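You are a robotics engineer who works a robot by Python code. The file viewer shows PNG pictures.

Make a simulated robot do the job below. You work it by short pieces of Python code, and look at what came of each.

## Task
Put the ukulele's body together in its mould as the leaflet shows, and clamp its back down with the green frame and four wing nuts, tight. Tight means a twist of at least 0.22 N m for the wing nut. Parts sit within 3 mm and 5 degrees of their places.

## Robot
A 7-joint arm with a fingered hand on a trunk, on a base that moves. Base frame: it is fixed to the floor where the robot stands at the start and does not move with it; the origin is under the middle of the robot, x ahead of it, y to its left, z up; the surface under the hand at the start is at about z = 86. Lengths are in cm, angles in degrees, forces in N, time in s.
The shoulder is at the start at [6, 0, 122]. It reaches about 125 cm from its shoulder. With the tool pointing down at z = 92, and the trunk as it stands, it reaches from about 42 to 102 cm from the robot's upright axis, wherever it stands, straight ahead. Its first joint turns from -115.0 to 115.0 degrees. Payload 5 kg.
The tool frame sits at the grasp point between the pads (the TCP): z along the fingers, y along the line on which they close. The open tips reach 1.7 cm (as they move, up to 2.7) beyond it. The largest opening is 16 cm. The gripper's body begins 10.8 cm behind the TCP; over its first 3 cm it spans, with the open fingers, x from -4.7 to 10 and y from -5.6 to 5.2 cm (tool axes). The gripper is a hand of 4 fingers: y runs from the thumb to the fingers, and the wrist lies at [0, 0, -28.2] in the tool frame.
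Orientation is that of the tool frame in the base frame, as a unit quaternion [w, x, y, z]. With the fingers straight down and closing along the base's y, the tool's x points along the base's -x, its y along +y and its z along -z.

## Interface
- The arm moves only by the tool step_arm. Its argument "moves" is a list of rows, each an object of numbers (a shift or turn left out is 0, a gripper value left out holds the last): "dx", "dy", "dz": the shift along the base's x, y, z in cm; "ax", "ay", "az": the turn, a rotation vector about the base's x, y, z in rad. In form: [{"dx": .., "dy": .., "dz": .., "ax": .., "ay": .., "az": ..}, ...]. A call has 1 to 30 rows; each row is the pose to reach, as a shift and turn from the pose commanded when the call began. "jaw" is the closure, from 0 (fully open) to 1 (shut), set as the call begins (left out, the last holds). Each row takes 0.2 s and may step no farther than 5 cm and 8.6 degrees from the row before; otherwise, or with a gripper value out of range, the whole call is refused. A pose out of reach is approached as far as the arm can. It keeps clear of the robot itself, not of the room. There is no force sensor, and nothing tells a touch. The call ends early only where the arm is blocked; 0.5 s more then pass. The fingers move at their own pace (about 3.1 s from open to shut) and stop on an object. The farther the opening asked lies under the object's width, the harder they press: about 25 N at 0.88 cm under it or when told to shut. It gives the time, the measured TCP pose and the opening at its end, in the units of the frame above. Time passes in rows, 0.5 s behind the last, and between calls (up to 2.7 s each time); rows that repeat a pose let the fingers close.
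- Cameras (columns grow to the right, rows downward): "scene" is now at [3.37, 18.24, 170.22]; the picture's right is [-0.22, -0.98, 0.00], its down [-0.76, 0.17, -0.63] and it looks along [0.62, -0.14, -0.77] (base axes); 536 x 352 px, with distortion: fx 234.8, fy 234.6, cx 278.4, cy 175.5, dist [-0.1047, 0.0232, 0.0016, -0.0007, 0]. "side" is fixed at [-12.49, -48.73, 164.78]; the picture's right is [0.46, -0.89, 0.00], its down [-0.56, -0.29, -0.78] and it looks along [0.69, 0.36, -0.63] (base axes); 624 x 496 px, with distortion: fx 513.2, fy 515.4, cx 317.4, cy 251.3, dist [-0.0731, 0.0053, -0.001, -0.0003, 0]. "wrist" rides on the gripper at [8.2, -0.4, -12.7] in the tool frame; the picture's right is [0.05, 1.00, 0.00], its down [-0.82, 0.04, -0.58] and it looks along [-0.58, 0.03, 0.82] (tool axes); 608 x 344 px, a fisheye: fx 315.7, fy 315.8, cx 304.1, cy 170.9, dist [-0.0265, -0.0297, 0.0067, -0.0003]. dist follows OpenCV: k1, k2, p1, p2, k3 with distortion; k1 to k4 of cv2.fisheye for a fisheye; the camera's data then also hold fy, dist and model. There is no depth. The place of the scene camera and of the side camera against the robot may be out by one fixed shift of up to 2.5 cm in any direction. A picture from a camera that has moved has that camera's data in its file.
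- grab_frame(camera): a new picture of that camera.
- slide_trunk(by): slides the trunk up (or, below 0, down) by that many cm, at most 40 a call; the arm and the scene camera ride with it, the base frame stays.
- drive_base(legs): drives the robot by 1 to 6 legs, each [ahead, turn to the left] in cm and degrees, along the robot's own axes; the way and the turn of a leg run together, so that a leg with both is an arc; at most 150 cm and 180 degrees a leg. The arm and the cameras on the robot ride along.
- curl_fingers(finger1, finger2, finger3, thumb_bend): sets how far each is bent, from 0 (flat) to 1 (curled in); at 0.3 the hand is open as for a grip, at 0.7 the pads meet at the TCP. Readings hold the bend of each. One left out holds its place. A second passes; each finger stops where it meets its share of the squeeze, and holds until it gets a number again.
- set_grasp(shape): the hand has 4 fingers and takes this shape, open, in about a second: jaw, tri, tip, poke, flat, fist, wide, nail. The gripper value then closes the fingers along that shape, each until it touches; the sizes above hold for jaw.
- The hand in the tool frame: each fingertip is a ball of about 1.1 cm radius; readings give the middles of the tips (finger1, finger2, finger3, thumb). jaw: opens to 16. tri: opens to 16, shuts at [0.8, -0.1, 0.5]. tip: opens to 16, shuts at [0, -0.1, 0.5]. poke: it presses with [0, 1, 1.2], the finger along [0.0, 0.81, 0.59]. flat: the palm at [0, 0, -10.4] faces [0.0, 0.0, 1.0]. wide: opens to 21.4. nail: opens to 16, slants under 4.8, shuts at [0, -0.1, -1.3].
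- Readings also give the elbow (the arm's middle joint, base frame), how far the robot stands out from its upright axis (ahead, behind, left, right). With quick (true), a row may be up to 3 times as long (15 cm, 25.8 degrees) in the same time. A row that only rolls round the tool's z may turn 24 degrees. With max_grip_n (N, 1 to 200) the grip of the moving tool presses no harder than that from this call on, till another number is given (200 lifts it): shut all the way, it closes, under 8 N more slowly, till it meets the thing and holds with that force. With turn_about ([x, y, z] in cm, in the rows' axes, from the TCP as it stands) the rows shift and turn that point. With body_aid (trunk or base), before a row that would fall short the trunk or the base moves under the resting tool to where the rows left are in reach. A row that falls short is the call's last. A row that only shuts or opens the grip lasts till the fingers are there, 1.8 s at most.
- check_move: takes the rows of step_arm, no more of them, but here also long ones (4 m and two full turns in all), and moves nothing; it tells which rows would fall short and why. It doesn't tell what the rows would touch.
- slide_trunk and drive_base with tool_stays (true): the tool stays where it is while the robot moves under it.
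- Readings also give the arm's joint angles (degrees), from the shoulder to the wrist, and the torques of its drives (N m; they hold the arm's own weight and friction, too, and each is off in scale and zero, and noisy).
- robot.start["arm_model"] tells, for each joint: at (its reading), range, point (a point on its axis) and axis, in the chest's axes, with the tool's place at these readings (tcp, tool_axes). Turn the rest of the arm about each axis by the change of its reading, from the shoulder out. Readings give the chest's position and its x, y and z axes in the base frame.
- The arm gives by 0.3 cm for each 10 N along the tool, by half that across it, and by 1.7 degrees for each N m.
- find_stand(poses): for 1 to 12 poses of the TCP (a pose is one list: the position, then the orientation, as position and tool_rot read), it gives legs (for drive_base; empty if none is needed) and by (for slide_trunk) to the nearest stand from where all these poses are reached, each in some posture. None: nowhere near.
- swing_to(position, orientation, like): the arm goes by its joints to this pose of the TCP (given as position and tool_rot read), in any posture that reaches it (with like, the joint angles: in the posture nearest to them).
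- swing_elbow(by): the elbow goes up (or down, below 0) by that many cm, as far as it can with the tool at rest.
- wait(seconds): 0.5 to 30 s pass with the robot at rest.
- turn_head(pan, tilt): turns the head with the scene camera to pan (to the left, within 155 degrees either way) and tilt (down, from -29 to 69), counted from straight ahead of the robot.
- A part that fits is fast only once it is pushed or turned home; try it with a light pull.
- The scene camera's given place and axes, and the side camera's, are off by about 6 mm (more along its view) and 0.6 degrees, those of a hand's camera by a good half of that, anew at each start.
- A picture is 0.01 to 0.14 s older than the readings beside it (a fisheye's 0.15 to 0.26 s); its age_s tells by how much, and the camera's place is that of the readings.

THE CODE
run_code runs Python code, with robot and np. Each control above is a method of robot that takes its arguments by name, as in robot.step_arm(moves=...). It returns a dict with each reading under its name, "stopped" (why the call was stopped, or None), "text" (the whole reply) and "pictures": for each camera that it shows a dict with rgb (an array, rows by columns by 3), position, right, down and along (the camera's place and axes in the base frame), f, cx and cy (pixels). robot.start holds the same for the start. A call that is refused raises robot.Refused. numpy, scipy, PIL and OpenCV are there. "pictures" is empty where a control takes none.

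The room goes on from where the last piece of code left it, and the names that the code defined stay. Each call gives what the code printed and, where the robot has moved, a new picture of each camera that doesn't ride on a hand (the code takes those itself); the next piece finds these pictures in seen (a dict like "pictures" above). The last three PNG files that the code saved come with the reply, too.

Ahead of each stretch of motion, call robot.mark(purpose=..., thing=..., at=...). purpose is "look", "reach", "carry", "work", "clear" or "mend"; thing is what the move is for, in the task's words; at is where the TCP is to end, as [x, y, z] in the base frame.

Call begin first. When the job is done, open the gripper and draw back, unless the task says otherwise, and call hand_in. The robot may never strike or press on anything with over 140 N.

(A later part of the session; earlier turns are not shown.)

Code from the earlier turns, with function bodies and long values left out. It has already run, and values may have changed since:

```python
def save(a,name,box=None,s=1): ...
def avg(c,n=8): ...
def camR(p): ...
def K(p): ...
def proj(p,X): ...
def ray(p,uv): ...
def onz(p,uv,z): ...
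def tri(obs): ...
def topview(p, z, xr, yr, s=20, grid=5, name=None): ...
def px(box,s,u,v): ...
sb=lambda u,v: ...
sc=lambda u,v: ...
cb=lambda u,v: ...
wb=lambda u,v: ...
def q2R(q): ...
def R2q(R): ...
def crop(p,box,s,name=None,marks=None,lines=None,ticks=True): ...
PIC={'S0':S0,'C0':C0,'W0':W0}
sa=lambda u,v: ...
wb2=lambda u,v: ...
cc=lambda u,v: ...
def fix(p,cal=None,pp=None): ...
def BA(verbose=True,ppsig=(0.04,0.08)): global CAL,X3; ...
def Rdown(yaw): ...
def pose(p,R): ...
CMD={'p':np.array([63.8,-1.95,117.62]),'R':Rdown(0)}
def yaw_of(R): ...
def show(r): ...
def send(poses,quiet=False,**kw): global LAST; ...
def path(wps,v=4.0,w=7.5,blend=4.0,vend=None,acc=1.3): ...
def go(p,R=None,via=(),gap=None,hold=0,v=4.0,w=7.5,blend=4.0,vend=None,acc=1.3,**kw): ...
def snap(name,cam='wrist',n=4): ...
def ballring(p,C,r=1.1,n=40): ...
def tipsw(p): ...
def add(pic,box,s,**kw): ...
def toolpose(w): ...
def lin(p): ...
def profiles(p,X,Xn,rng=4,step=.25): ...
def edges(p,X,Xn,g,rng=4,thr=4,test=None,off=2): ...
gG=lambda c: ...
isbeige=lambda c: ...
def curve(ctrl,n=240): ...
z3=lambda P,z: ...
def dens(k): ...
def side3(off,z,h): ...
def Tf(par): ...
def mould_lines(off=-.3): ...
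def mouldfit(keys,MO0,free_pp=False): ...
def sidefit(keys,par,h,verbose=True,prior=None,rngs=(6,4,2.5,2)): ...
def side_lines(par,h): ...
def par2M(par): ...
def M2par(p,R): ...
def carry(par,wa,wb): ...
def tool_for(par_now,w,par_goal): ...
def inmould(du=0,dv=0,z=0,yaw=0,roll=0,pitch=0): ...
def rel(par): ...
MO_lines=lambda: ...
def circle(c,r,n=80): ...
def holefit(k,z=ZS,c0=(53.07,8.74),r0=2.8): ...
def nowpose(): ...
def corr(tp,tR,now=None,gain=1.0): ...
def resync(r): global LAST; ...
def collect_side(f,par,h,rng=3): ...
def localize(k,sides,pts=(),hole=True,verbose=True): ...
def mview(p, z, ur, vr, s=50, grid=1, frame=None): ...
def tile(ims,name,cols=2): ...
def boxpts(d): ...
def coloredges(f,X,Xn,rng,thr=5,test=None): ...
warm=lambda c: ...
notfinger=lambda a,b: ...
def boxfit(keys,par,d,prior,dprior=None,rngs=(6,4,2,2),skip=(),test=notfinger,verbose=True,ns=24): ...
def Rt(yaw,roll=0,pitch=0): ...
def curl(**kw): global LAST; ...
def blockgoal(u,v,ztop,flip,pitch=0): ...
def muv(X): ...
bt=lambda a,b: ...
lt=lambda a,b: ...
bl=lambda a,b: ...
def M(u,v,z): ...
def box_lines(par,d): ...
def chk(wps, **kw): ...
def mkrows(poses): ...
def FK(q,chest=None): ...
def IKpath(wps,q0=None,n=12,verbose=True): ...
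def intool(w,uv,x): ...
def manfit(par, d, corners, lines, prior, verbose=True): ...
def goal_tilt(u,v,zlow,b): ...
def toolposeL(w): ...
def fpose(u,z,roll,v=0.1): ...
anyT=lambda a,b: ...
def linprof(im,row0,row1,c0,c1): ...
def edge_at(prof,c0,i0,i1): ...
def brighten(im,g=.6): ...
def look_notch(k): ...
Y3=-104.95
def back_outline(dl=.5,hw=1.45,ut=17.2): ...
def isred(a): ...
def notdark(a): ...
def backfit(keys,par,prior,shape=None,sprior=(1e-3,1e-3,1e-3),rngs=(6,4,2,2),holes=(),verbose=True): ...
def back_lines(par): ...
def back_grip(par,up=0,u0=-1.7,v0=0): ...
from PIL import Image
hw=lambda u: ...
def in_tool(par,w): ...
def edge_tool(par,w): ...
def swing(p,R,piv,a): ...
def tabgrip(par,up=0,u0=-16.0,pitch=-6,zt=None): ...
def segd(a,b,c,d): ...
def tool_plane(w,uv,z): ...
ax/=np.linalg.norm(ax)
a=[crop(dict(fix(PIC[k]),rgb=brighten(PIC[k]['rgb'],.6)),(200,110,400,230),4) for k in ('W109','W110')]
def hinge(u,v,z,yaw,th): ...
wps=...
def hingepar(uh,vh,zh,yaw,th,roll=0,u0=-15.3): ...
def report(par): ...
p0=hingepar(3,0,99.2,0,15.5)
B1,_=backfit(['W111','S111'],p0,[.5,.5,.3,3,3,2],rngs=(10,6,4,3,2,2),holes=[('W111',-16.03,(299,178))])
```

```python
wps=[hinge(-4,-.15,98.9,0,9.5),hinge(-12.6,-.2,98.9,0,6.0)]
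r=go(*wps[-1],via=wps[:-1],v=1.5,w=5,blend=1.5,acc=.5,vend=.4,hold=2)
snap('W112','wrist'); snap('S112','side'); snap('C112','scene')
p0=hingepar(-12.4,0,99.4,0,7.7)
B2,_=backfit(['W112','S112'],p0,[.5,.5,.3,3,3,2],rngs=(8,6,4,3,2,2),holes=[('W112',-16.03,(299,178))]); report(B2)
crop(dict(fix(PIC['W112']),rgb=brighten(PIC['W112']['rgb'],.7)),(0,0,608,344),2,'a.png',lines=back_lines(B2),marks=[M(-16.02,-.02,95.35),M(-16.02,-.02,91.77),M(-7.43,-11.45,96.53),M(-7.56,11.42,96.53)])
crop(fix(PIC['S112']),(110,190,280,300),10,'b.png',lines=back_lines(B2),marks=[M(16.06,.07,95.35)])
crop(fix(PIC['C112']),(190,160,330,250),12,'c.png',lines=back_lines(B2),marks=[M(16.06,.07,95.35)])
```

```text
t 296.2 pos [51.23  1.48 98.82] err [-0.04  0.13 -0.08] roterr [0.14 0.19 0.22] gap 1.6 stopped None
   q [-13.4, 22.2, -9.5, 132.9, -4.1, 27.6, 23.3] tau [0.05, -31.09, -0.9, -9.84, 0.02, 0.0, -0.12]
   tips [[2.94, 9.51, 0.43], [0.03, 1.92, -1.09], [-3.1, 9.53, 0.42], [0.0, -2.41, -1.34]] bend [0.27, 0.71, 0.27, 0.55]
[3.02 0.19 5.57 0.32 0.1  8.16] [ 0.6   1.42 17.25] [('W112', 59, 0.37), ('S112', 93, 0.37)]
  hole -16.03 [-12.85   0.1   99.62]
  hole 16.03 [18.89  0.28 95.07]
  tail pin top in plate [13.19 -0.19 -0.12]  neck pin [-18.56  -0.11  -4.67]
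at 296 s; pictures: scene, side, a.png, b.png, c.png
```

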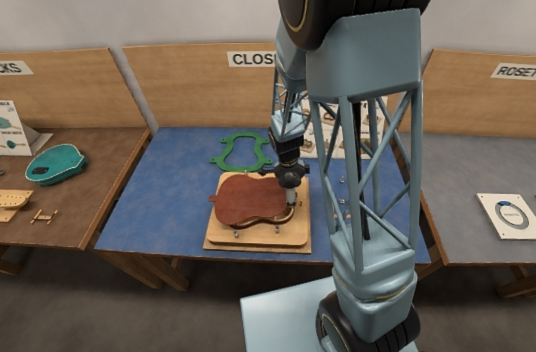

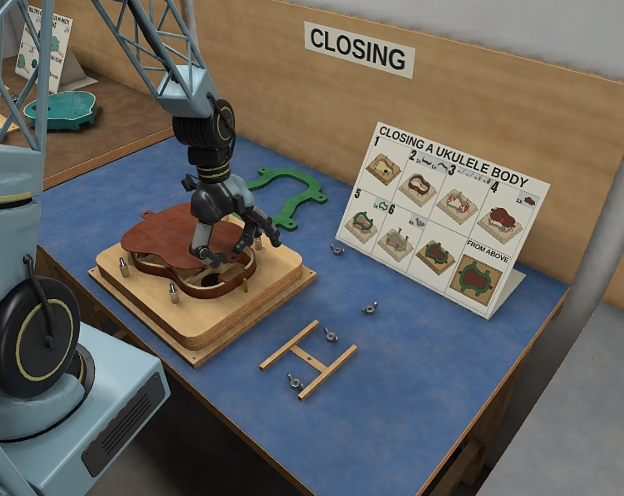

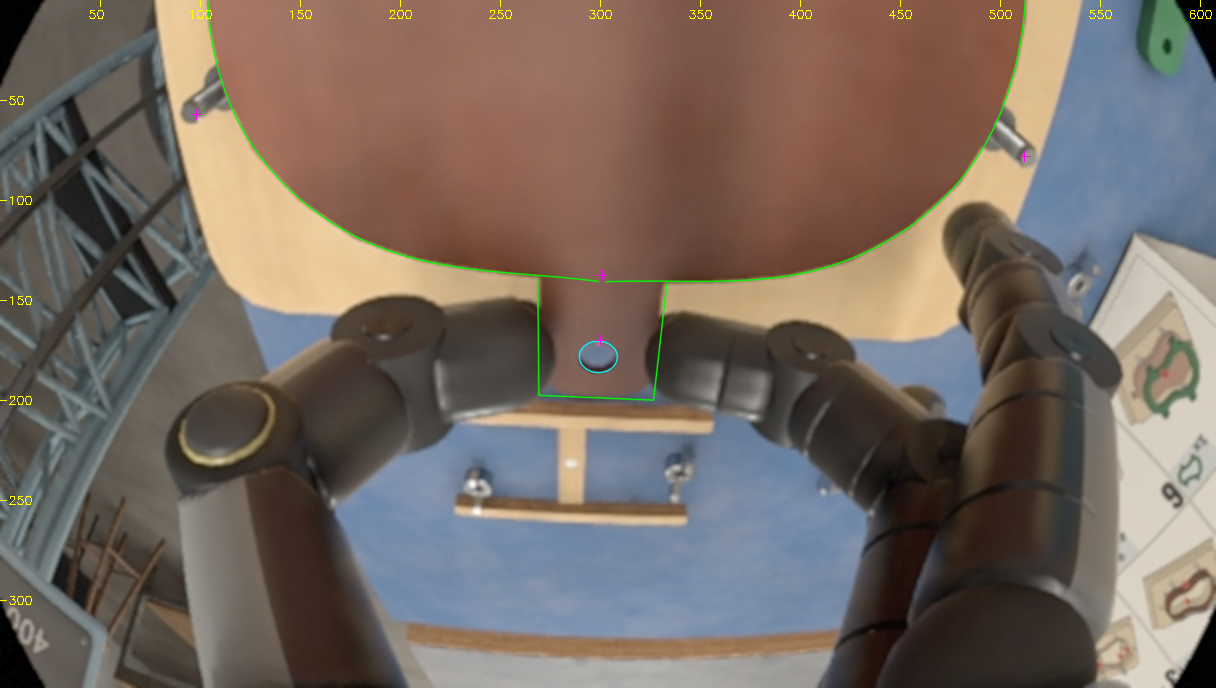

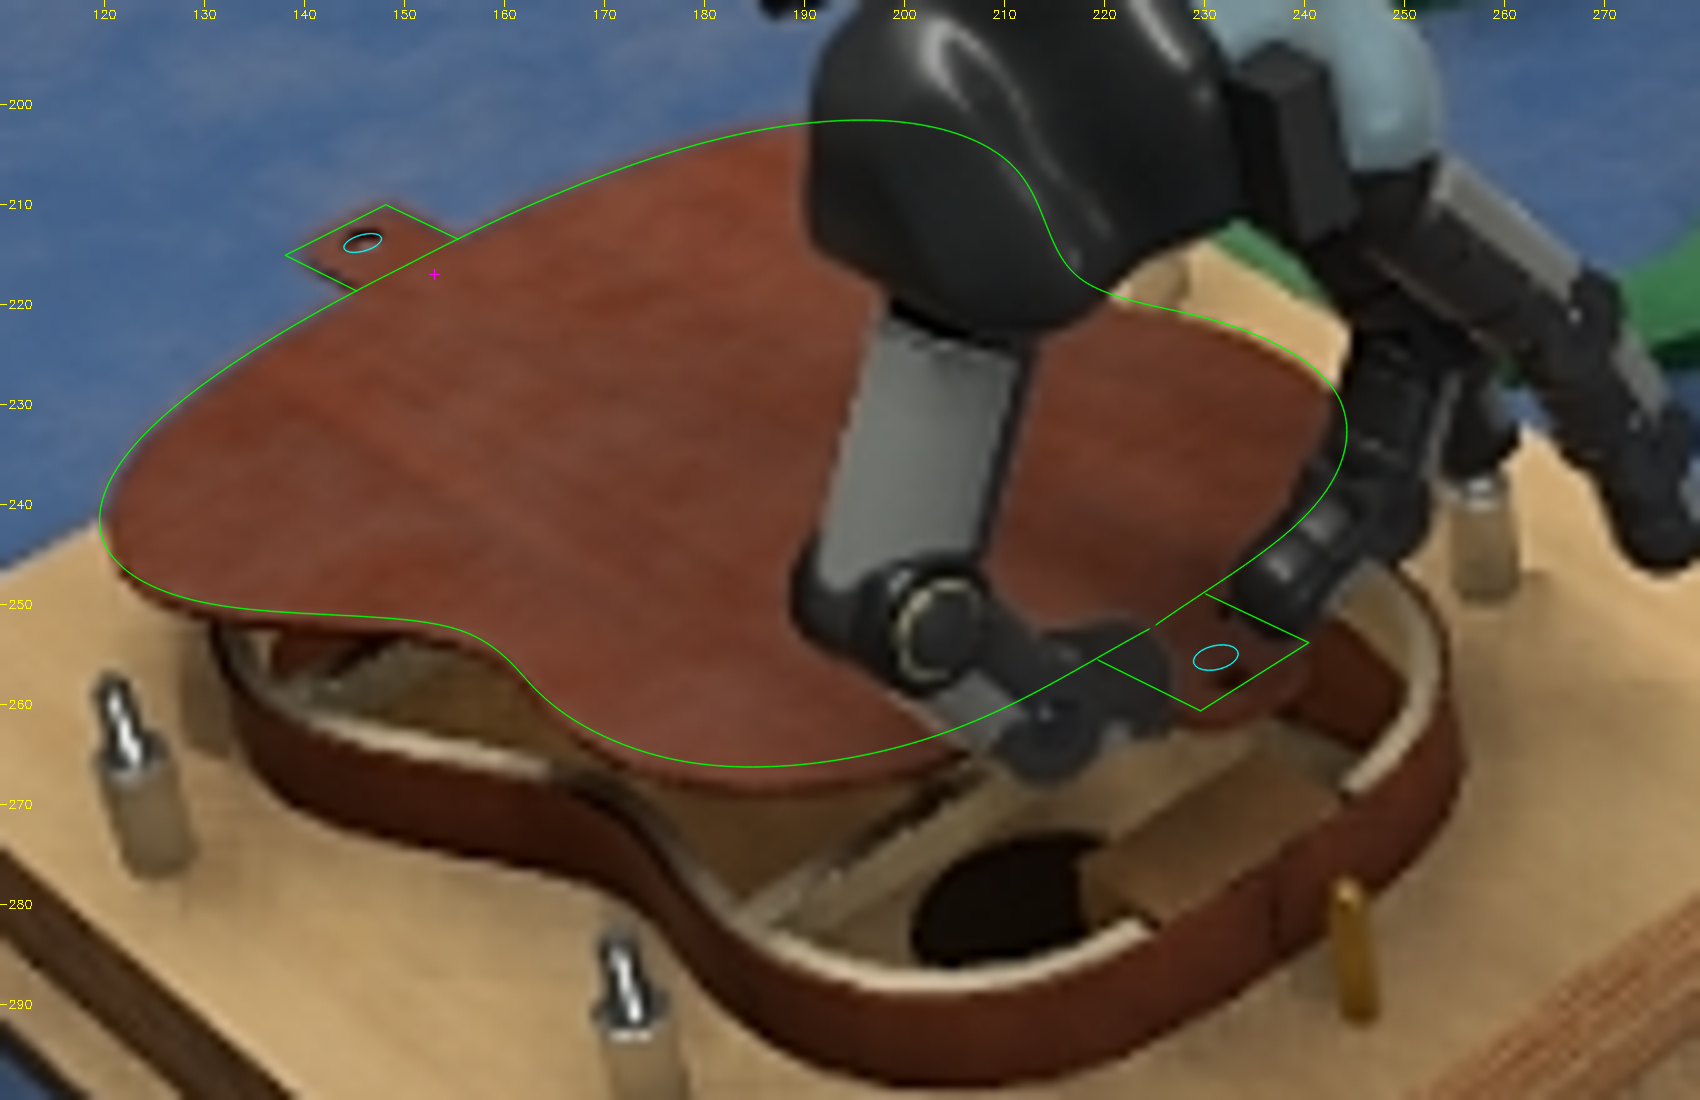

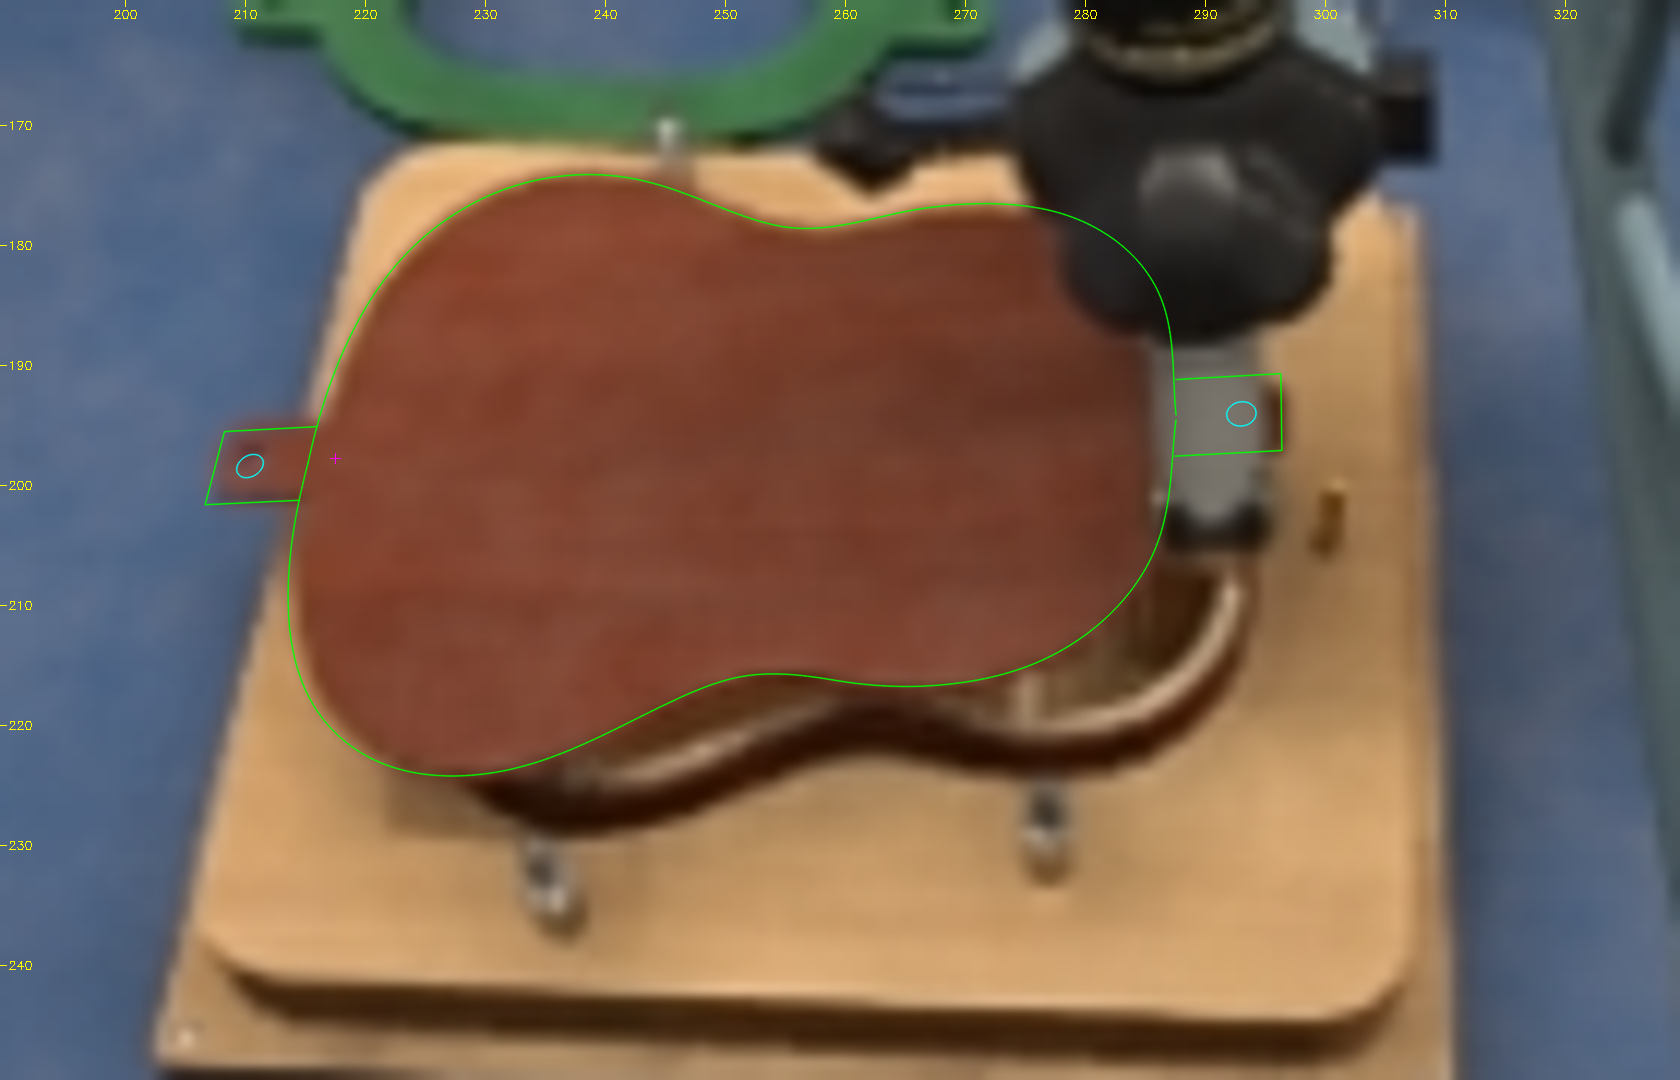

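```python
B2s,_=backfit(['S112','C112'],B2,[.5,.5,.5,2,.5,2],rngs=(4,3,2,2),holes=[('S112',16.03,(145.9,213.4))]); report(B2s)
B2t,_=backfit(['S112'],B2,[.5,.5,.5,2,.5,2],rngs=(4,3,2,2),holes=[('S112',16.03,(145.9,213.4))]); report(B2t)
f=fix(PIC['S112'])
for z in (95.1,95.2,95.3): print(z,muv(np.ravel(onz(f,np.array([145.9,213.4]),z))))
im=PIC['S112']; a=crop(dict(f,rgb=brighten(im['rgb'],.6)),(132,200,162,226),30,marks=[M(16.06,.07,95.35)])
b=crop(dict(fix(PIC['S110']),rgb=brighten(PIC['S110']['rgb'],.6)),(138,206,168,232),30,marks=[M(16.06,.07,95.35),M(16.06,.07,94.0)])
Image.fromarray(np.hstack([a,b])).save('a.png')
```

```text
[ 2.72  0.21  5.57  0.32 -0.31  7.3 ] [ 0.6   1.42 17.25] [('S112', 90, 0.31), ('C112', 116, 0.23)]
  hole -16.03 [-13.18   0.13  99.38]
  hole 16.03 [18.62  0.3  95.31]
  tail pin top in plate [13.48 -0.21 -0.28]  neck pin [-18.34  -0.11  -4.36]
[ 3.35  0.07  5.26 -0.09 -0.65  7.88] [ 0.6   1.42 17.25] [('S112', 93, 0.24)]
  hole -16.03 [-12.53   0.1   99.23]
  hole 16.03 [19.22  0.04 94.83]
  tail pin top in plate [12.82  0.02  0.08]  neck pin [-18.95  -0.07  -4.32]
95.1 [18.96  0.19 95.1 ]
95.2 [18.82  0.26 95.2 ]
95.3 [18.68  0.32 95.3 ]
at 296 s; pictures: a.png
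```

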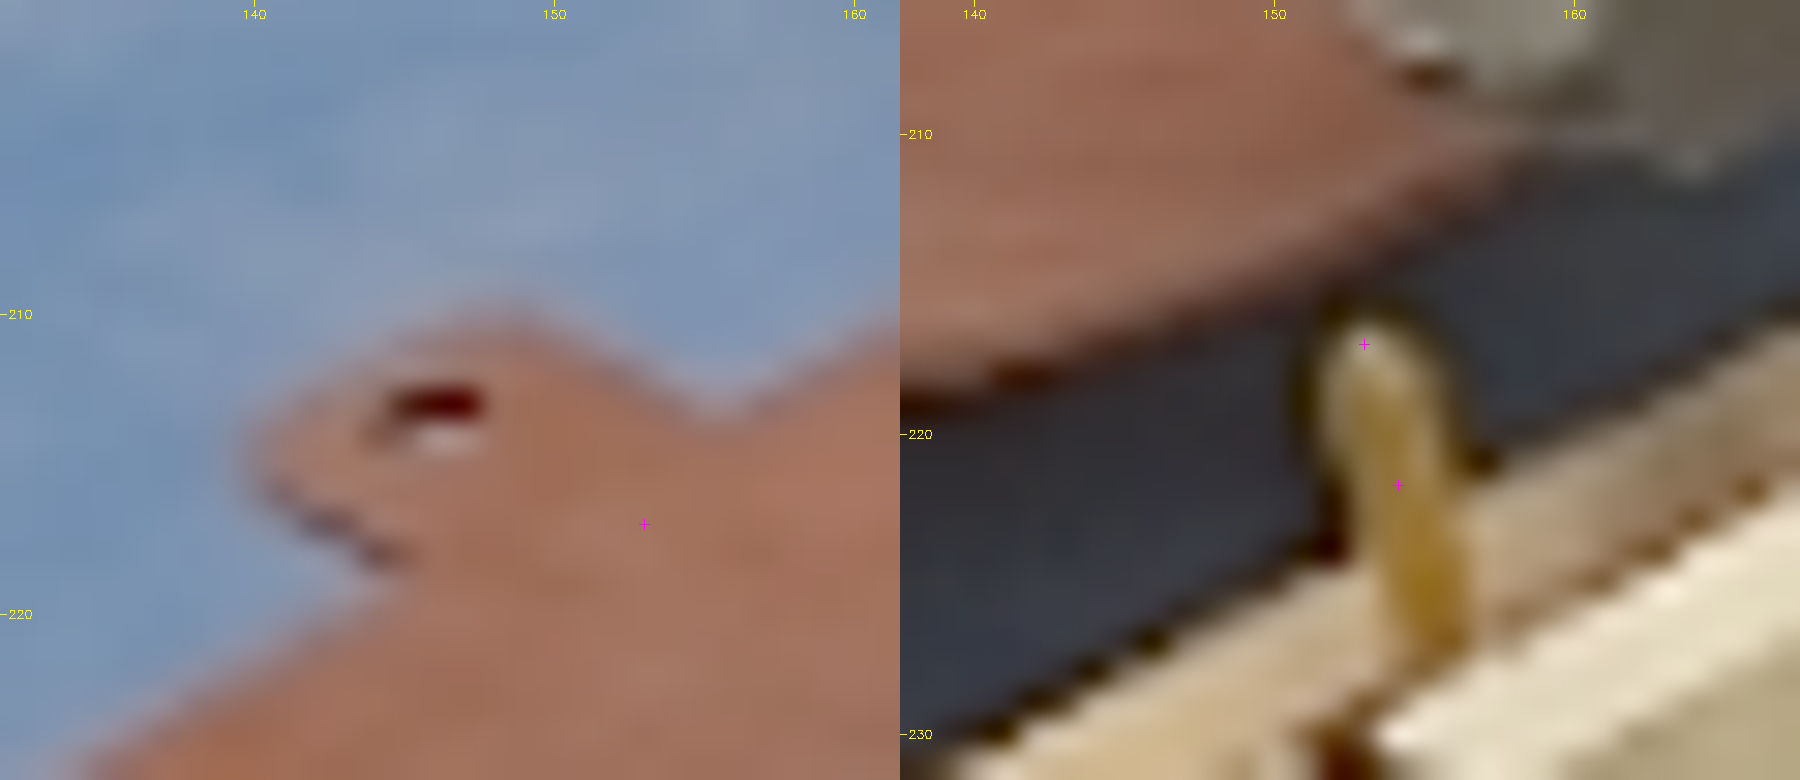

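```python
wps=[hinge(-14.4,-.33,96.5,-.15,1.5),hinge(-15.55,-.33,95.9,-.15,0)]
r=go(*wps[-1],via=wps[:-1],v=.8,w=3,blend=.6,acc=.4,vend=.06,hold=2)
snap('W113','wrist'); snap('S113','side'); snap('C113','scene')
p0=hingepar(-15.3,0,96.3,0,3)
B3,_=backfit(['S113','C113'],p0,[.5,.5,.5,2,1,2],rngs=(8,6,4,3,2,2)); report(B3)
crop(dict(fix(PIC['W113']),rgb=brighten(PIC['W113']['rgb'],.7)),(0,0,608,344),2,'a.png',lines=back_lines(B3),marks=[M(-16.02,-.02,95.35),M(-7.43,-11.45,96.53),M(-7.56,11.42,96.53)])
crop(fix(PIC['S113']),(110,200,280,310),10,'b.png')
```

```text
t 299.2 pos [50.6  -1.34 95.84] err [-0.03  0.19 -0.06] roterr [ 0.11  0.23 -0.01] gap 1.59 stopped None
   q [0.0, 24.5, -2.3, 135.2, 3.0, 20.6, 10.5] tau [0.82, -32.54, -1.23, -7.24, -0.28, -0.13, 0.0]
   tips [[2.94, 9.51, 0.43], [0.03, 1.92, -1.09], [-3.1, 9.53, 0.42], [0.0, -2.41, -1.34]] bend [0.27, 0.71, 0.27, 0.55]
[ 0.02  0.08  3.65 -0.5  -0.69  4.03] [ 0.6   1.42 17.25] [('S113', 88, 0.22), ('C113', 113, 0.24)]
  hole -16.03 [-15.97   0.22  96.54]
  hole 16.03 [16.01 -0.06 94.29]
  tail pin top in plate [16.    0.12  1.06]  neck pin [-15.99  -0.23  -1.2 ]
at 299 s; pictures: scene, side, a.png, b.png
```

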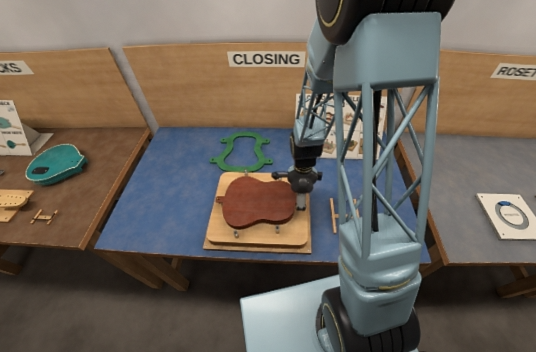

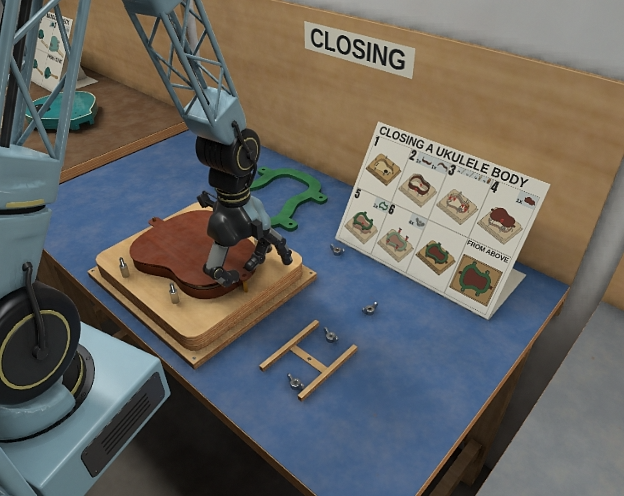

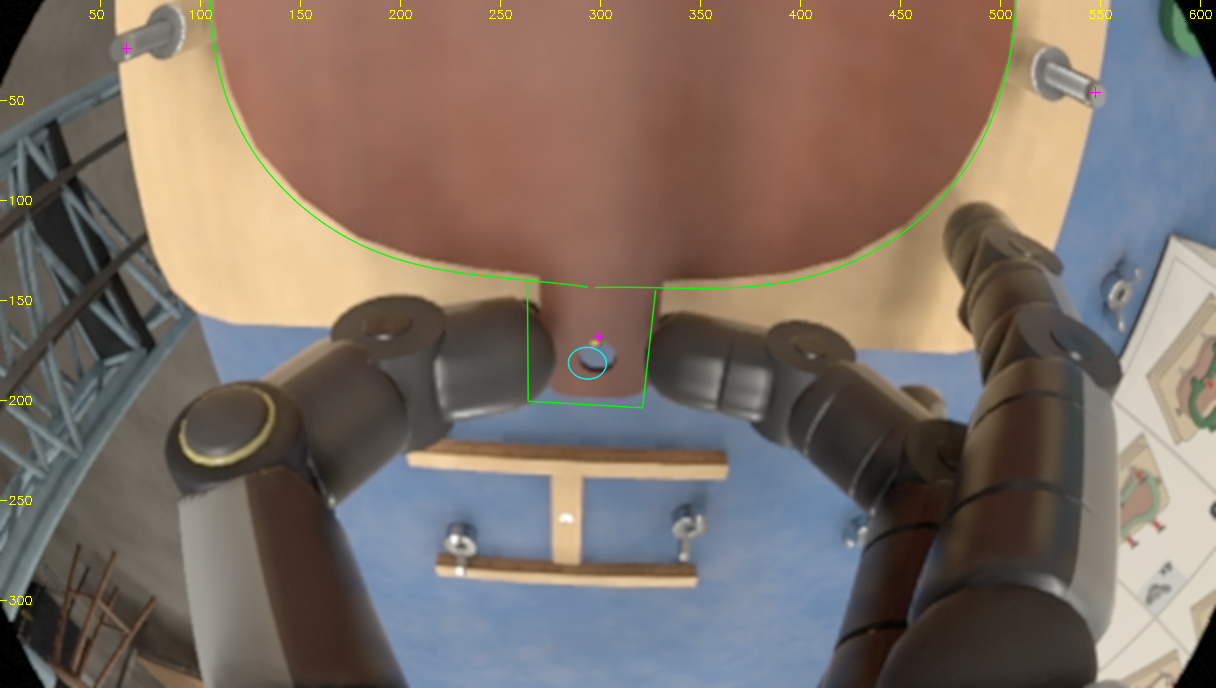

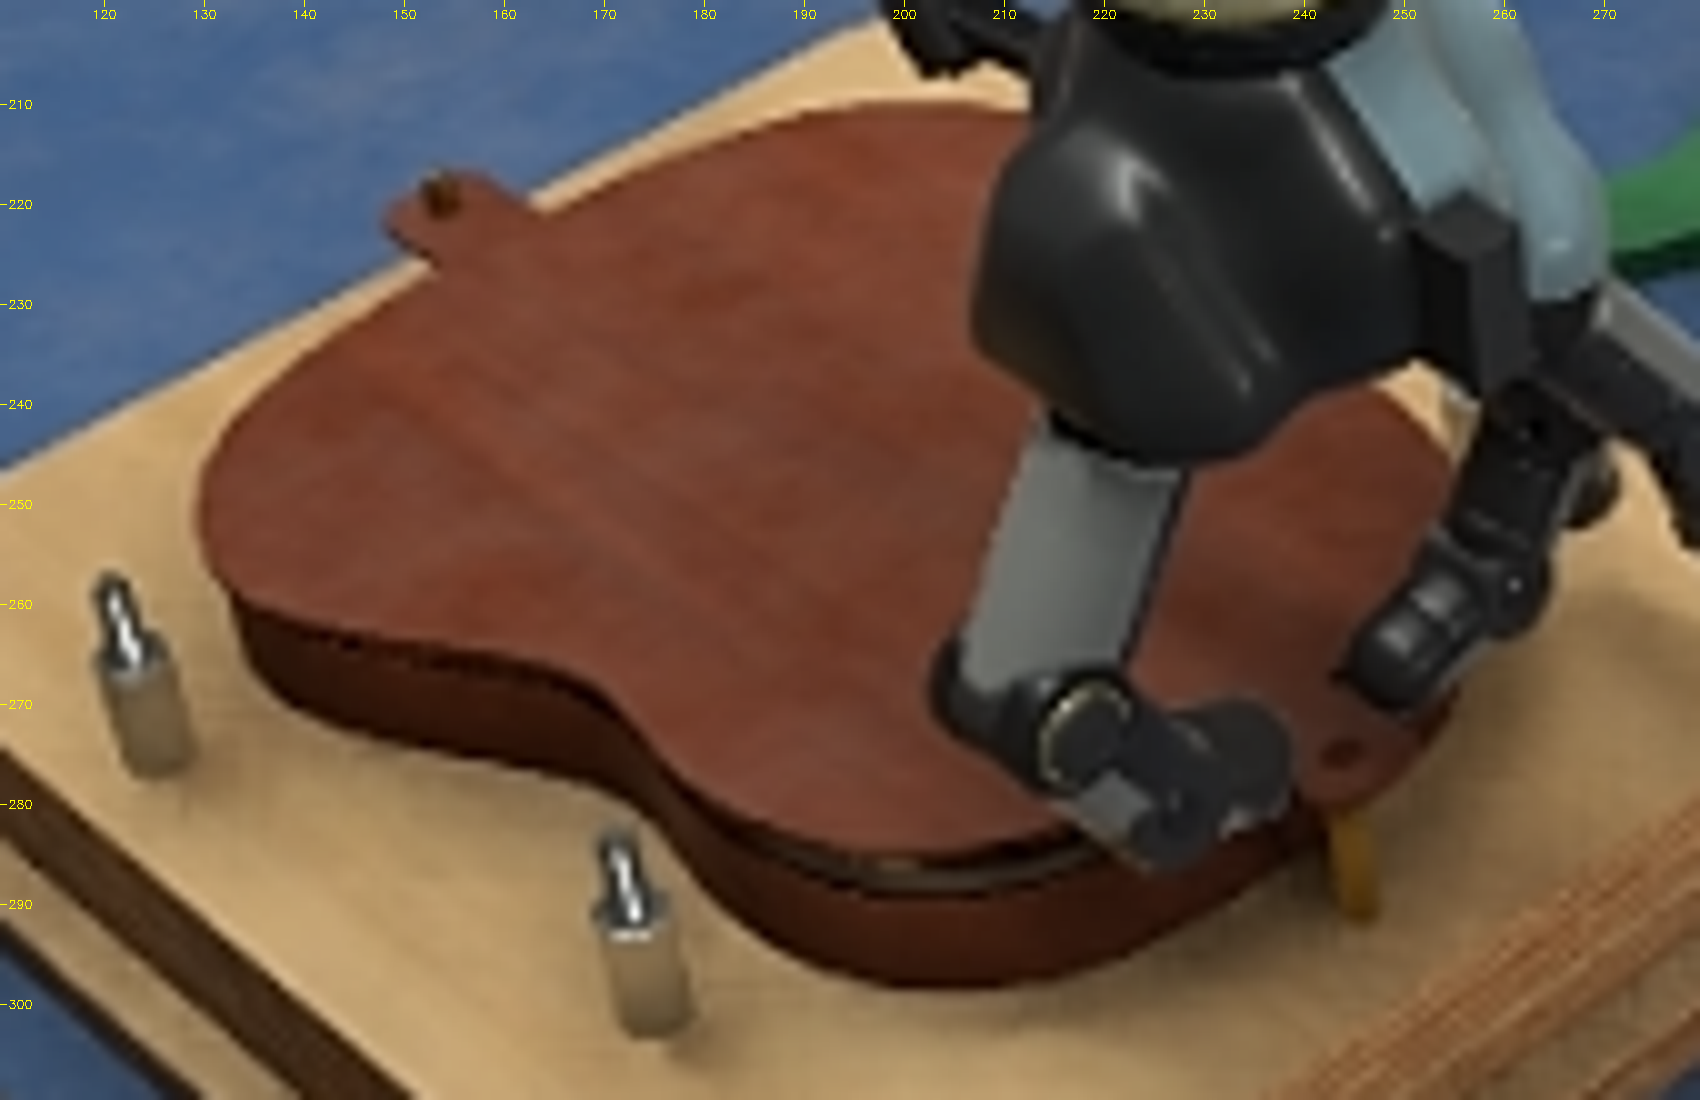

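```python
w=PIC['W113']; f=fix(w)
crop(dict(f,rgb=brighten(w['rgb'],.6)),(278,158,320,200),24,'a.png')
for zh in (96.15,96.3): print('hole',muv(np.ravel(onz(f,np.array([298.3,177.8]),zh))))
for zp in (95.2,95.35,95.5): print('pin',muv(np.ravel(onz(f,np.array([297,170.5]),zp))))
```

```text
hole [-16.04  -0.02  96.15]
hole [-15.93  -0.02  96.3 ]
pin [-16.29   0.05  95.2 ]
pin [-16.18   0.05  95.35]
pin [-16.07   0.06  95.5 ]
at 299 s; pictures: a.png
```

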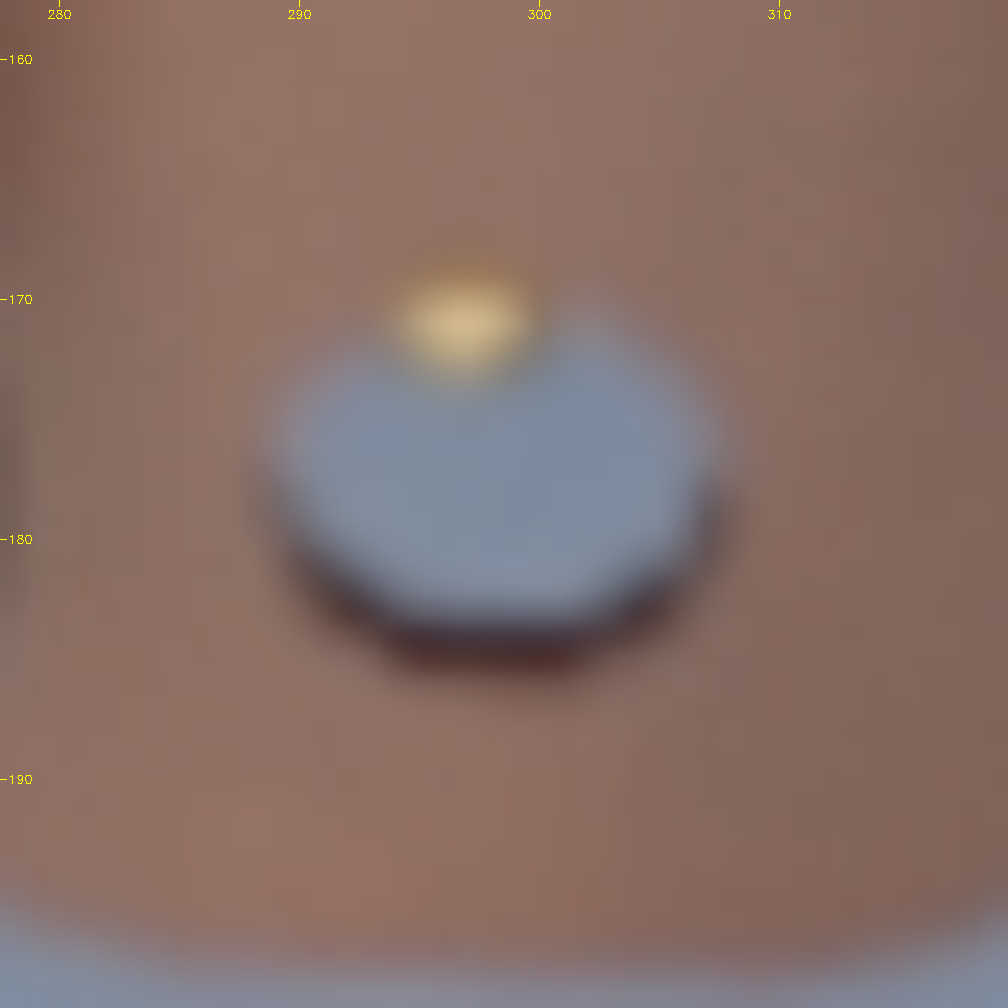

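```python
wps=[hinge(-15.6,-.27,95.3,-.05,0),hinge(-15.6,-.27,94.1,0,-1)]
r=go(*wps[-1],via=wps[:-1],v=.45,w=3,blend=.2,acc=.3,vend=.1,hold=2)
snap('W114','wrist'); snap('S114','side'); snap('C114','scene')
p0=hingepar(-15.3,0,94.5,0,0)
B4,_=backfit(['S114','C114'],p0,[.5,.5,.5,2,1,2],rngs=(6,4,3,2,2)); report(B4)
crop(dict(fix(PIC['W114']),rgb=brighten(PIC['W114']['rgb'],.7)),(0,0,608,344),2,'a.png')
crop(fix(PIC['S114']),(110,200,280,310),10,'b.png')
```

```text
t 301.1 pos [50.66 -1.39 94.18] err [0.1  0.18 0.08] roterr [ 0.25  0.18 -0.25] gap 1.61 stopped None
   q [2.6, 26.4, -0.3, 135.4, 4.3, 18.3, 8.5] tau [0.75, -29.97, -1.13, -5.9, -0.32, -0.3, 0.08]
   tips [[2.94, 9.51, 0.43], [0.03, 1.92, -1.09], [-3.1, 9.53, 0.42], [0.0, -2.41, -1.34]] bend [0.27, 0.71, 0.27, 0.55]
[-0.11  0.39  2.82 -2.29 -2.24  0.32] [ 0.6   1.42 17.25] [('S114', 75, 0.37), ('C114', 138, 0.4)]
  hole -16.03 [-16.12   1.03  94.68]
  hole 16.03 [15.91 -0.25 94.5 ]
  tail pin top in plate [16.16  0.29  0.87]  neck pin [-15.89  -1.07   0.63]
at 301 s; pictures: scene, side, a.png, b.png
```

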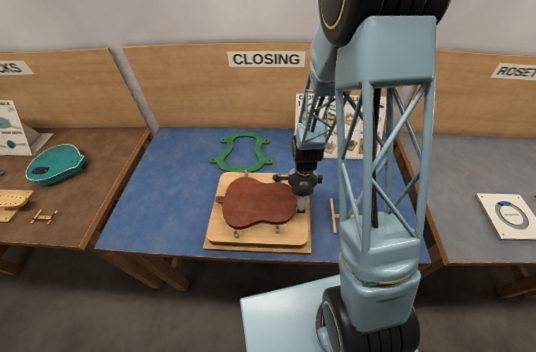

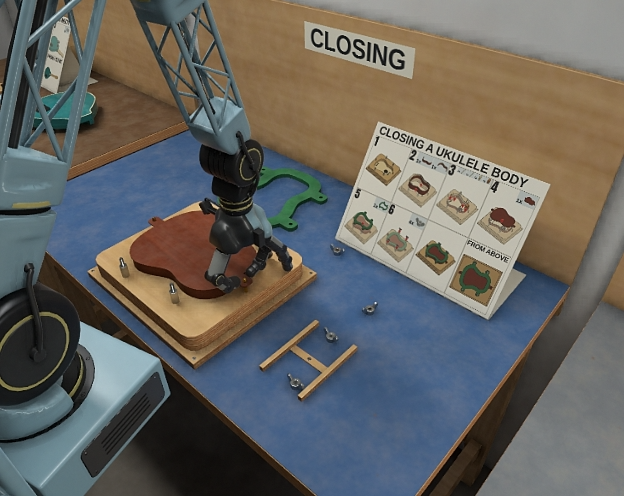

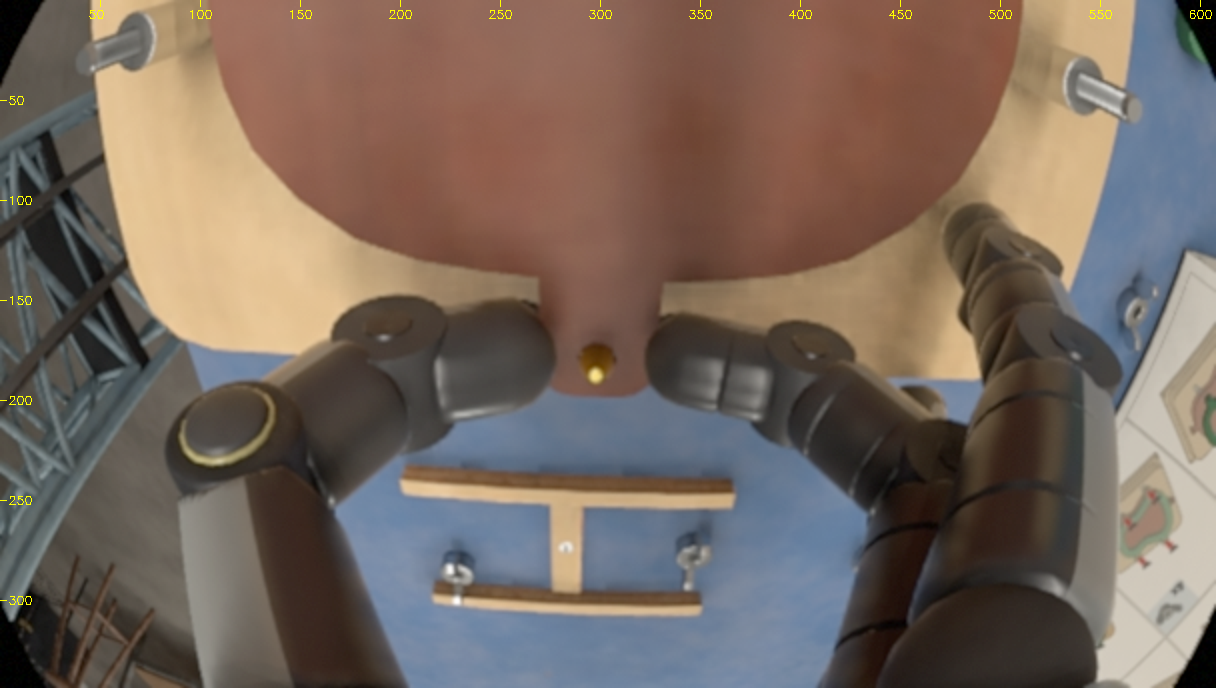

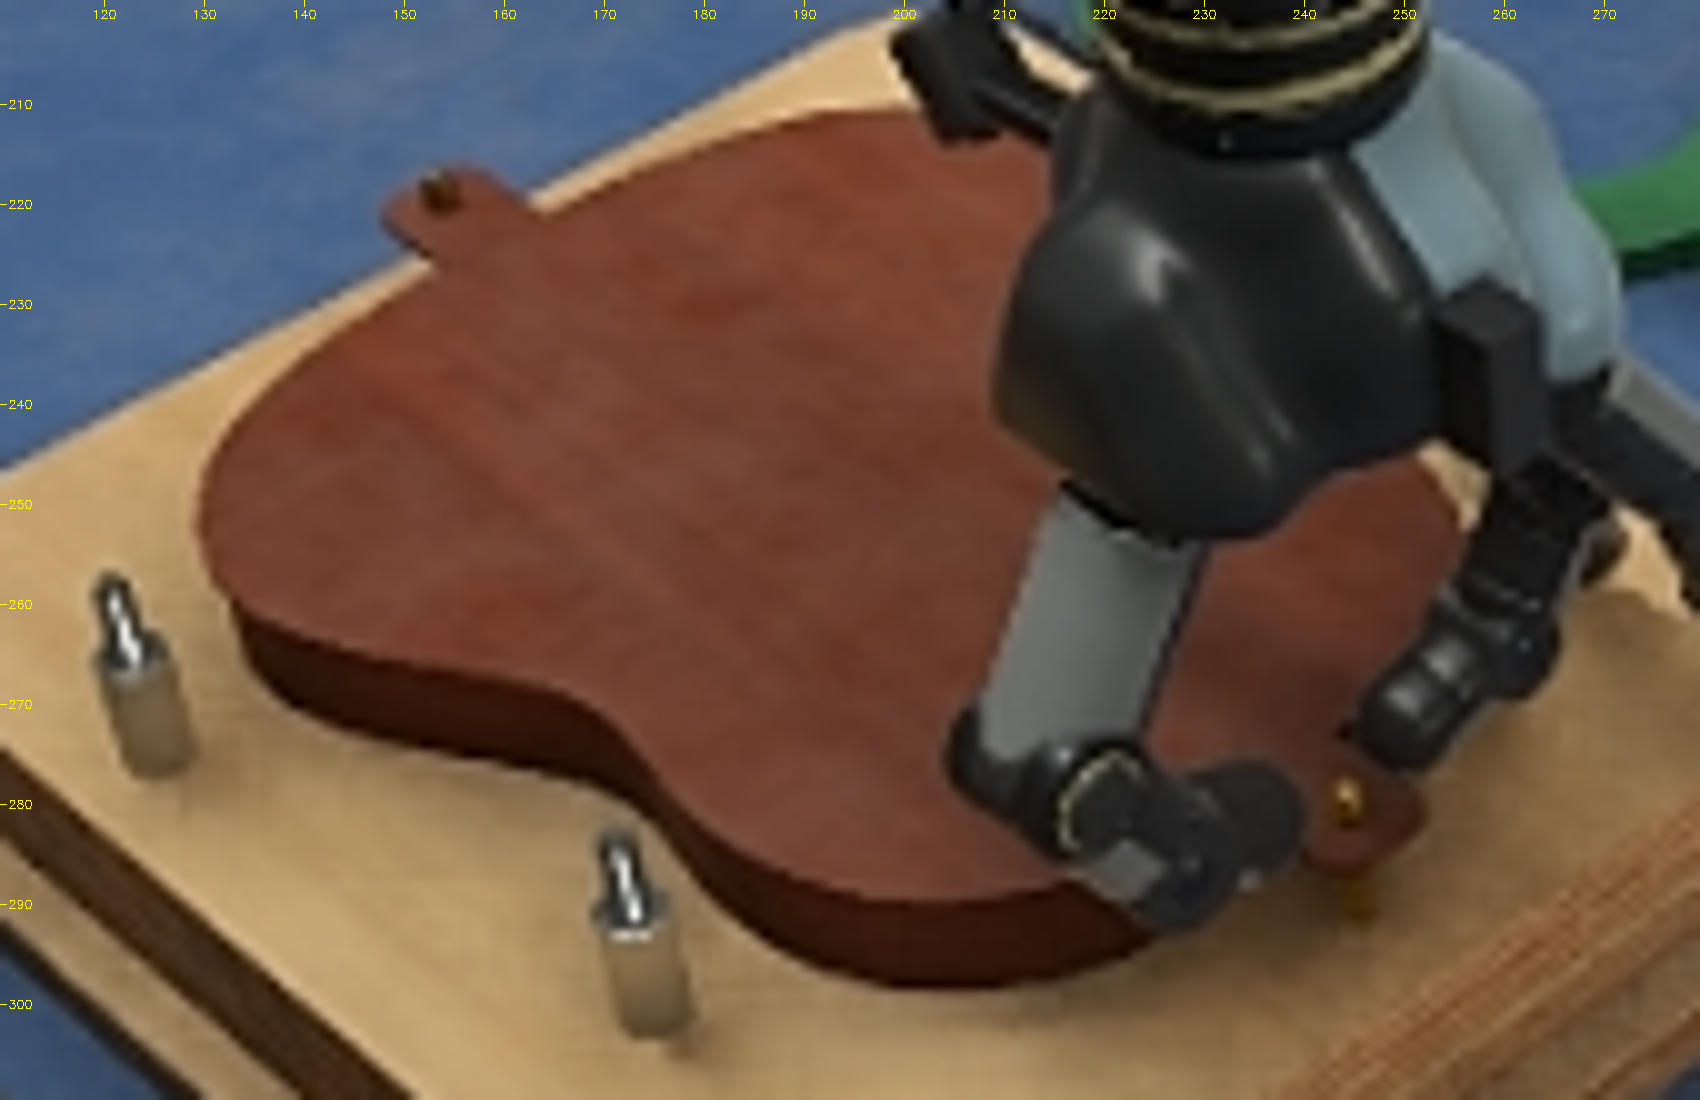

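```python
a=mview(fix(PIC['S110']),87.25,(-8,32),(-52,-14),s=24,grid=2)
b=mview(fix(PIC['C112']),87.25,(-8,32),(-52,-14),s=24,grid=2)
Image.fromarray(np.hstack([a,b])).save('a.png')
crop(fix(PIC['S89']),(205,155,335,240),13,'b.png')
```

```text
at 301 s; pictures: a.png, b.png
```

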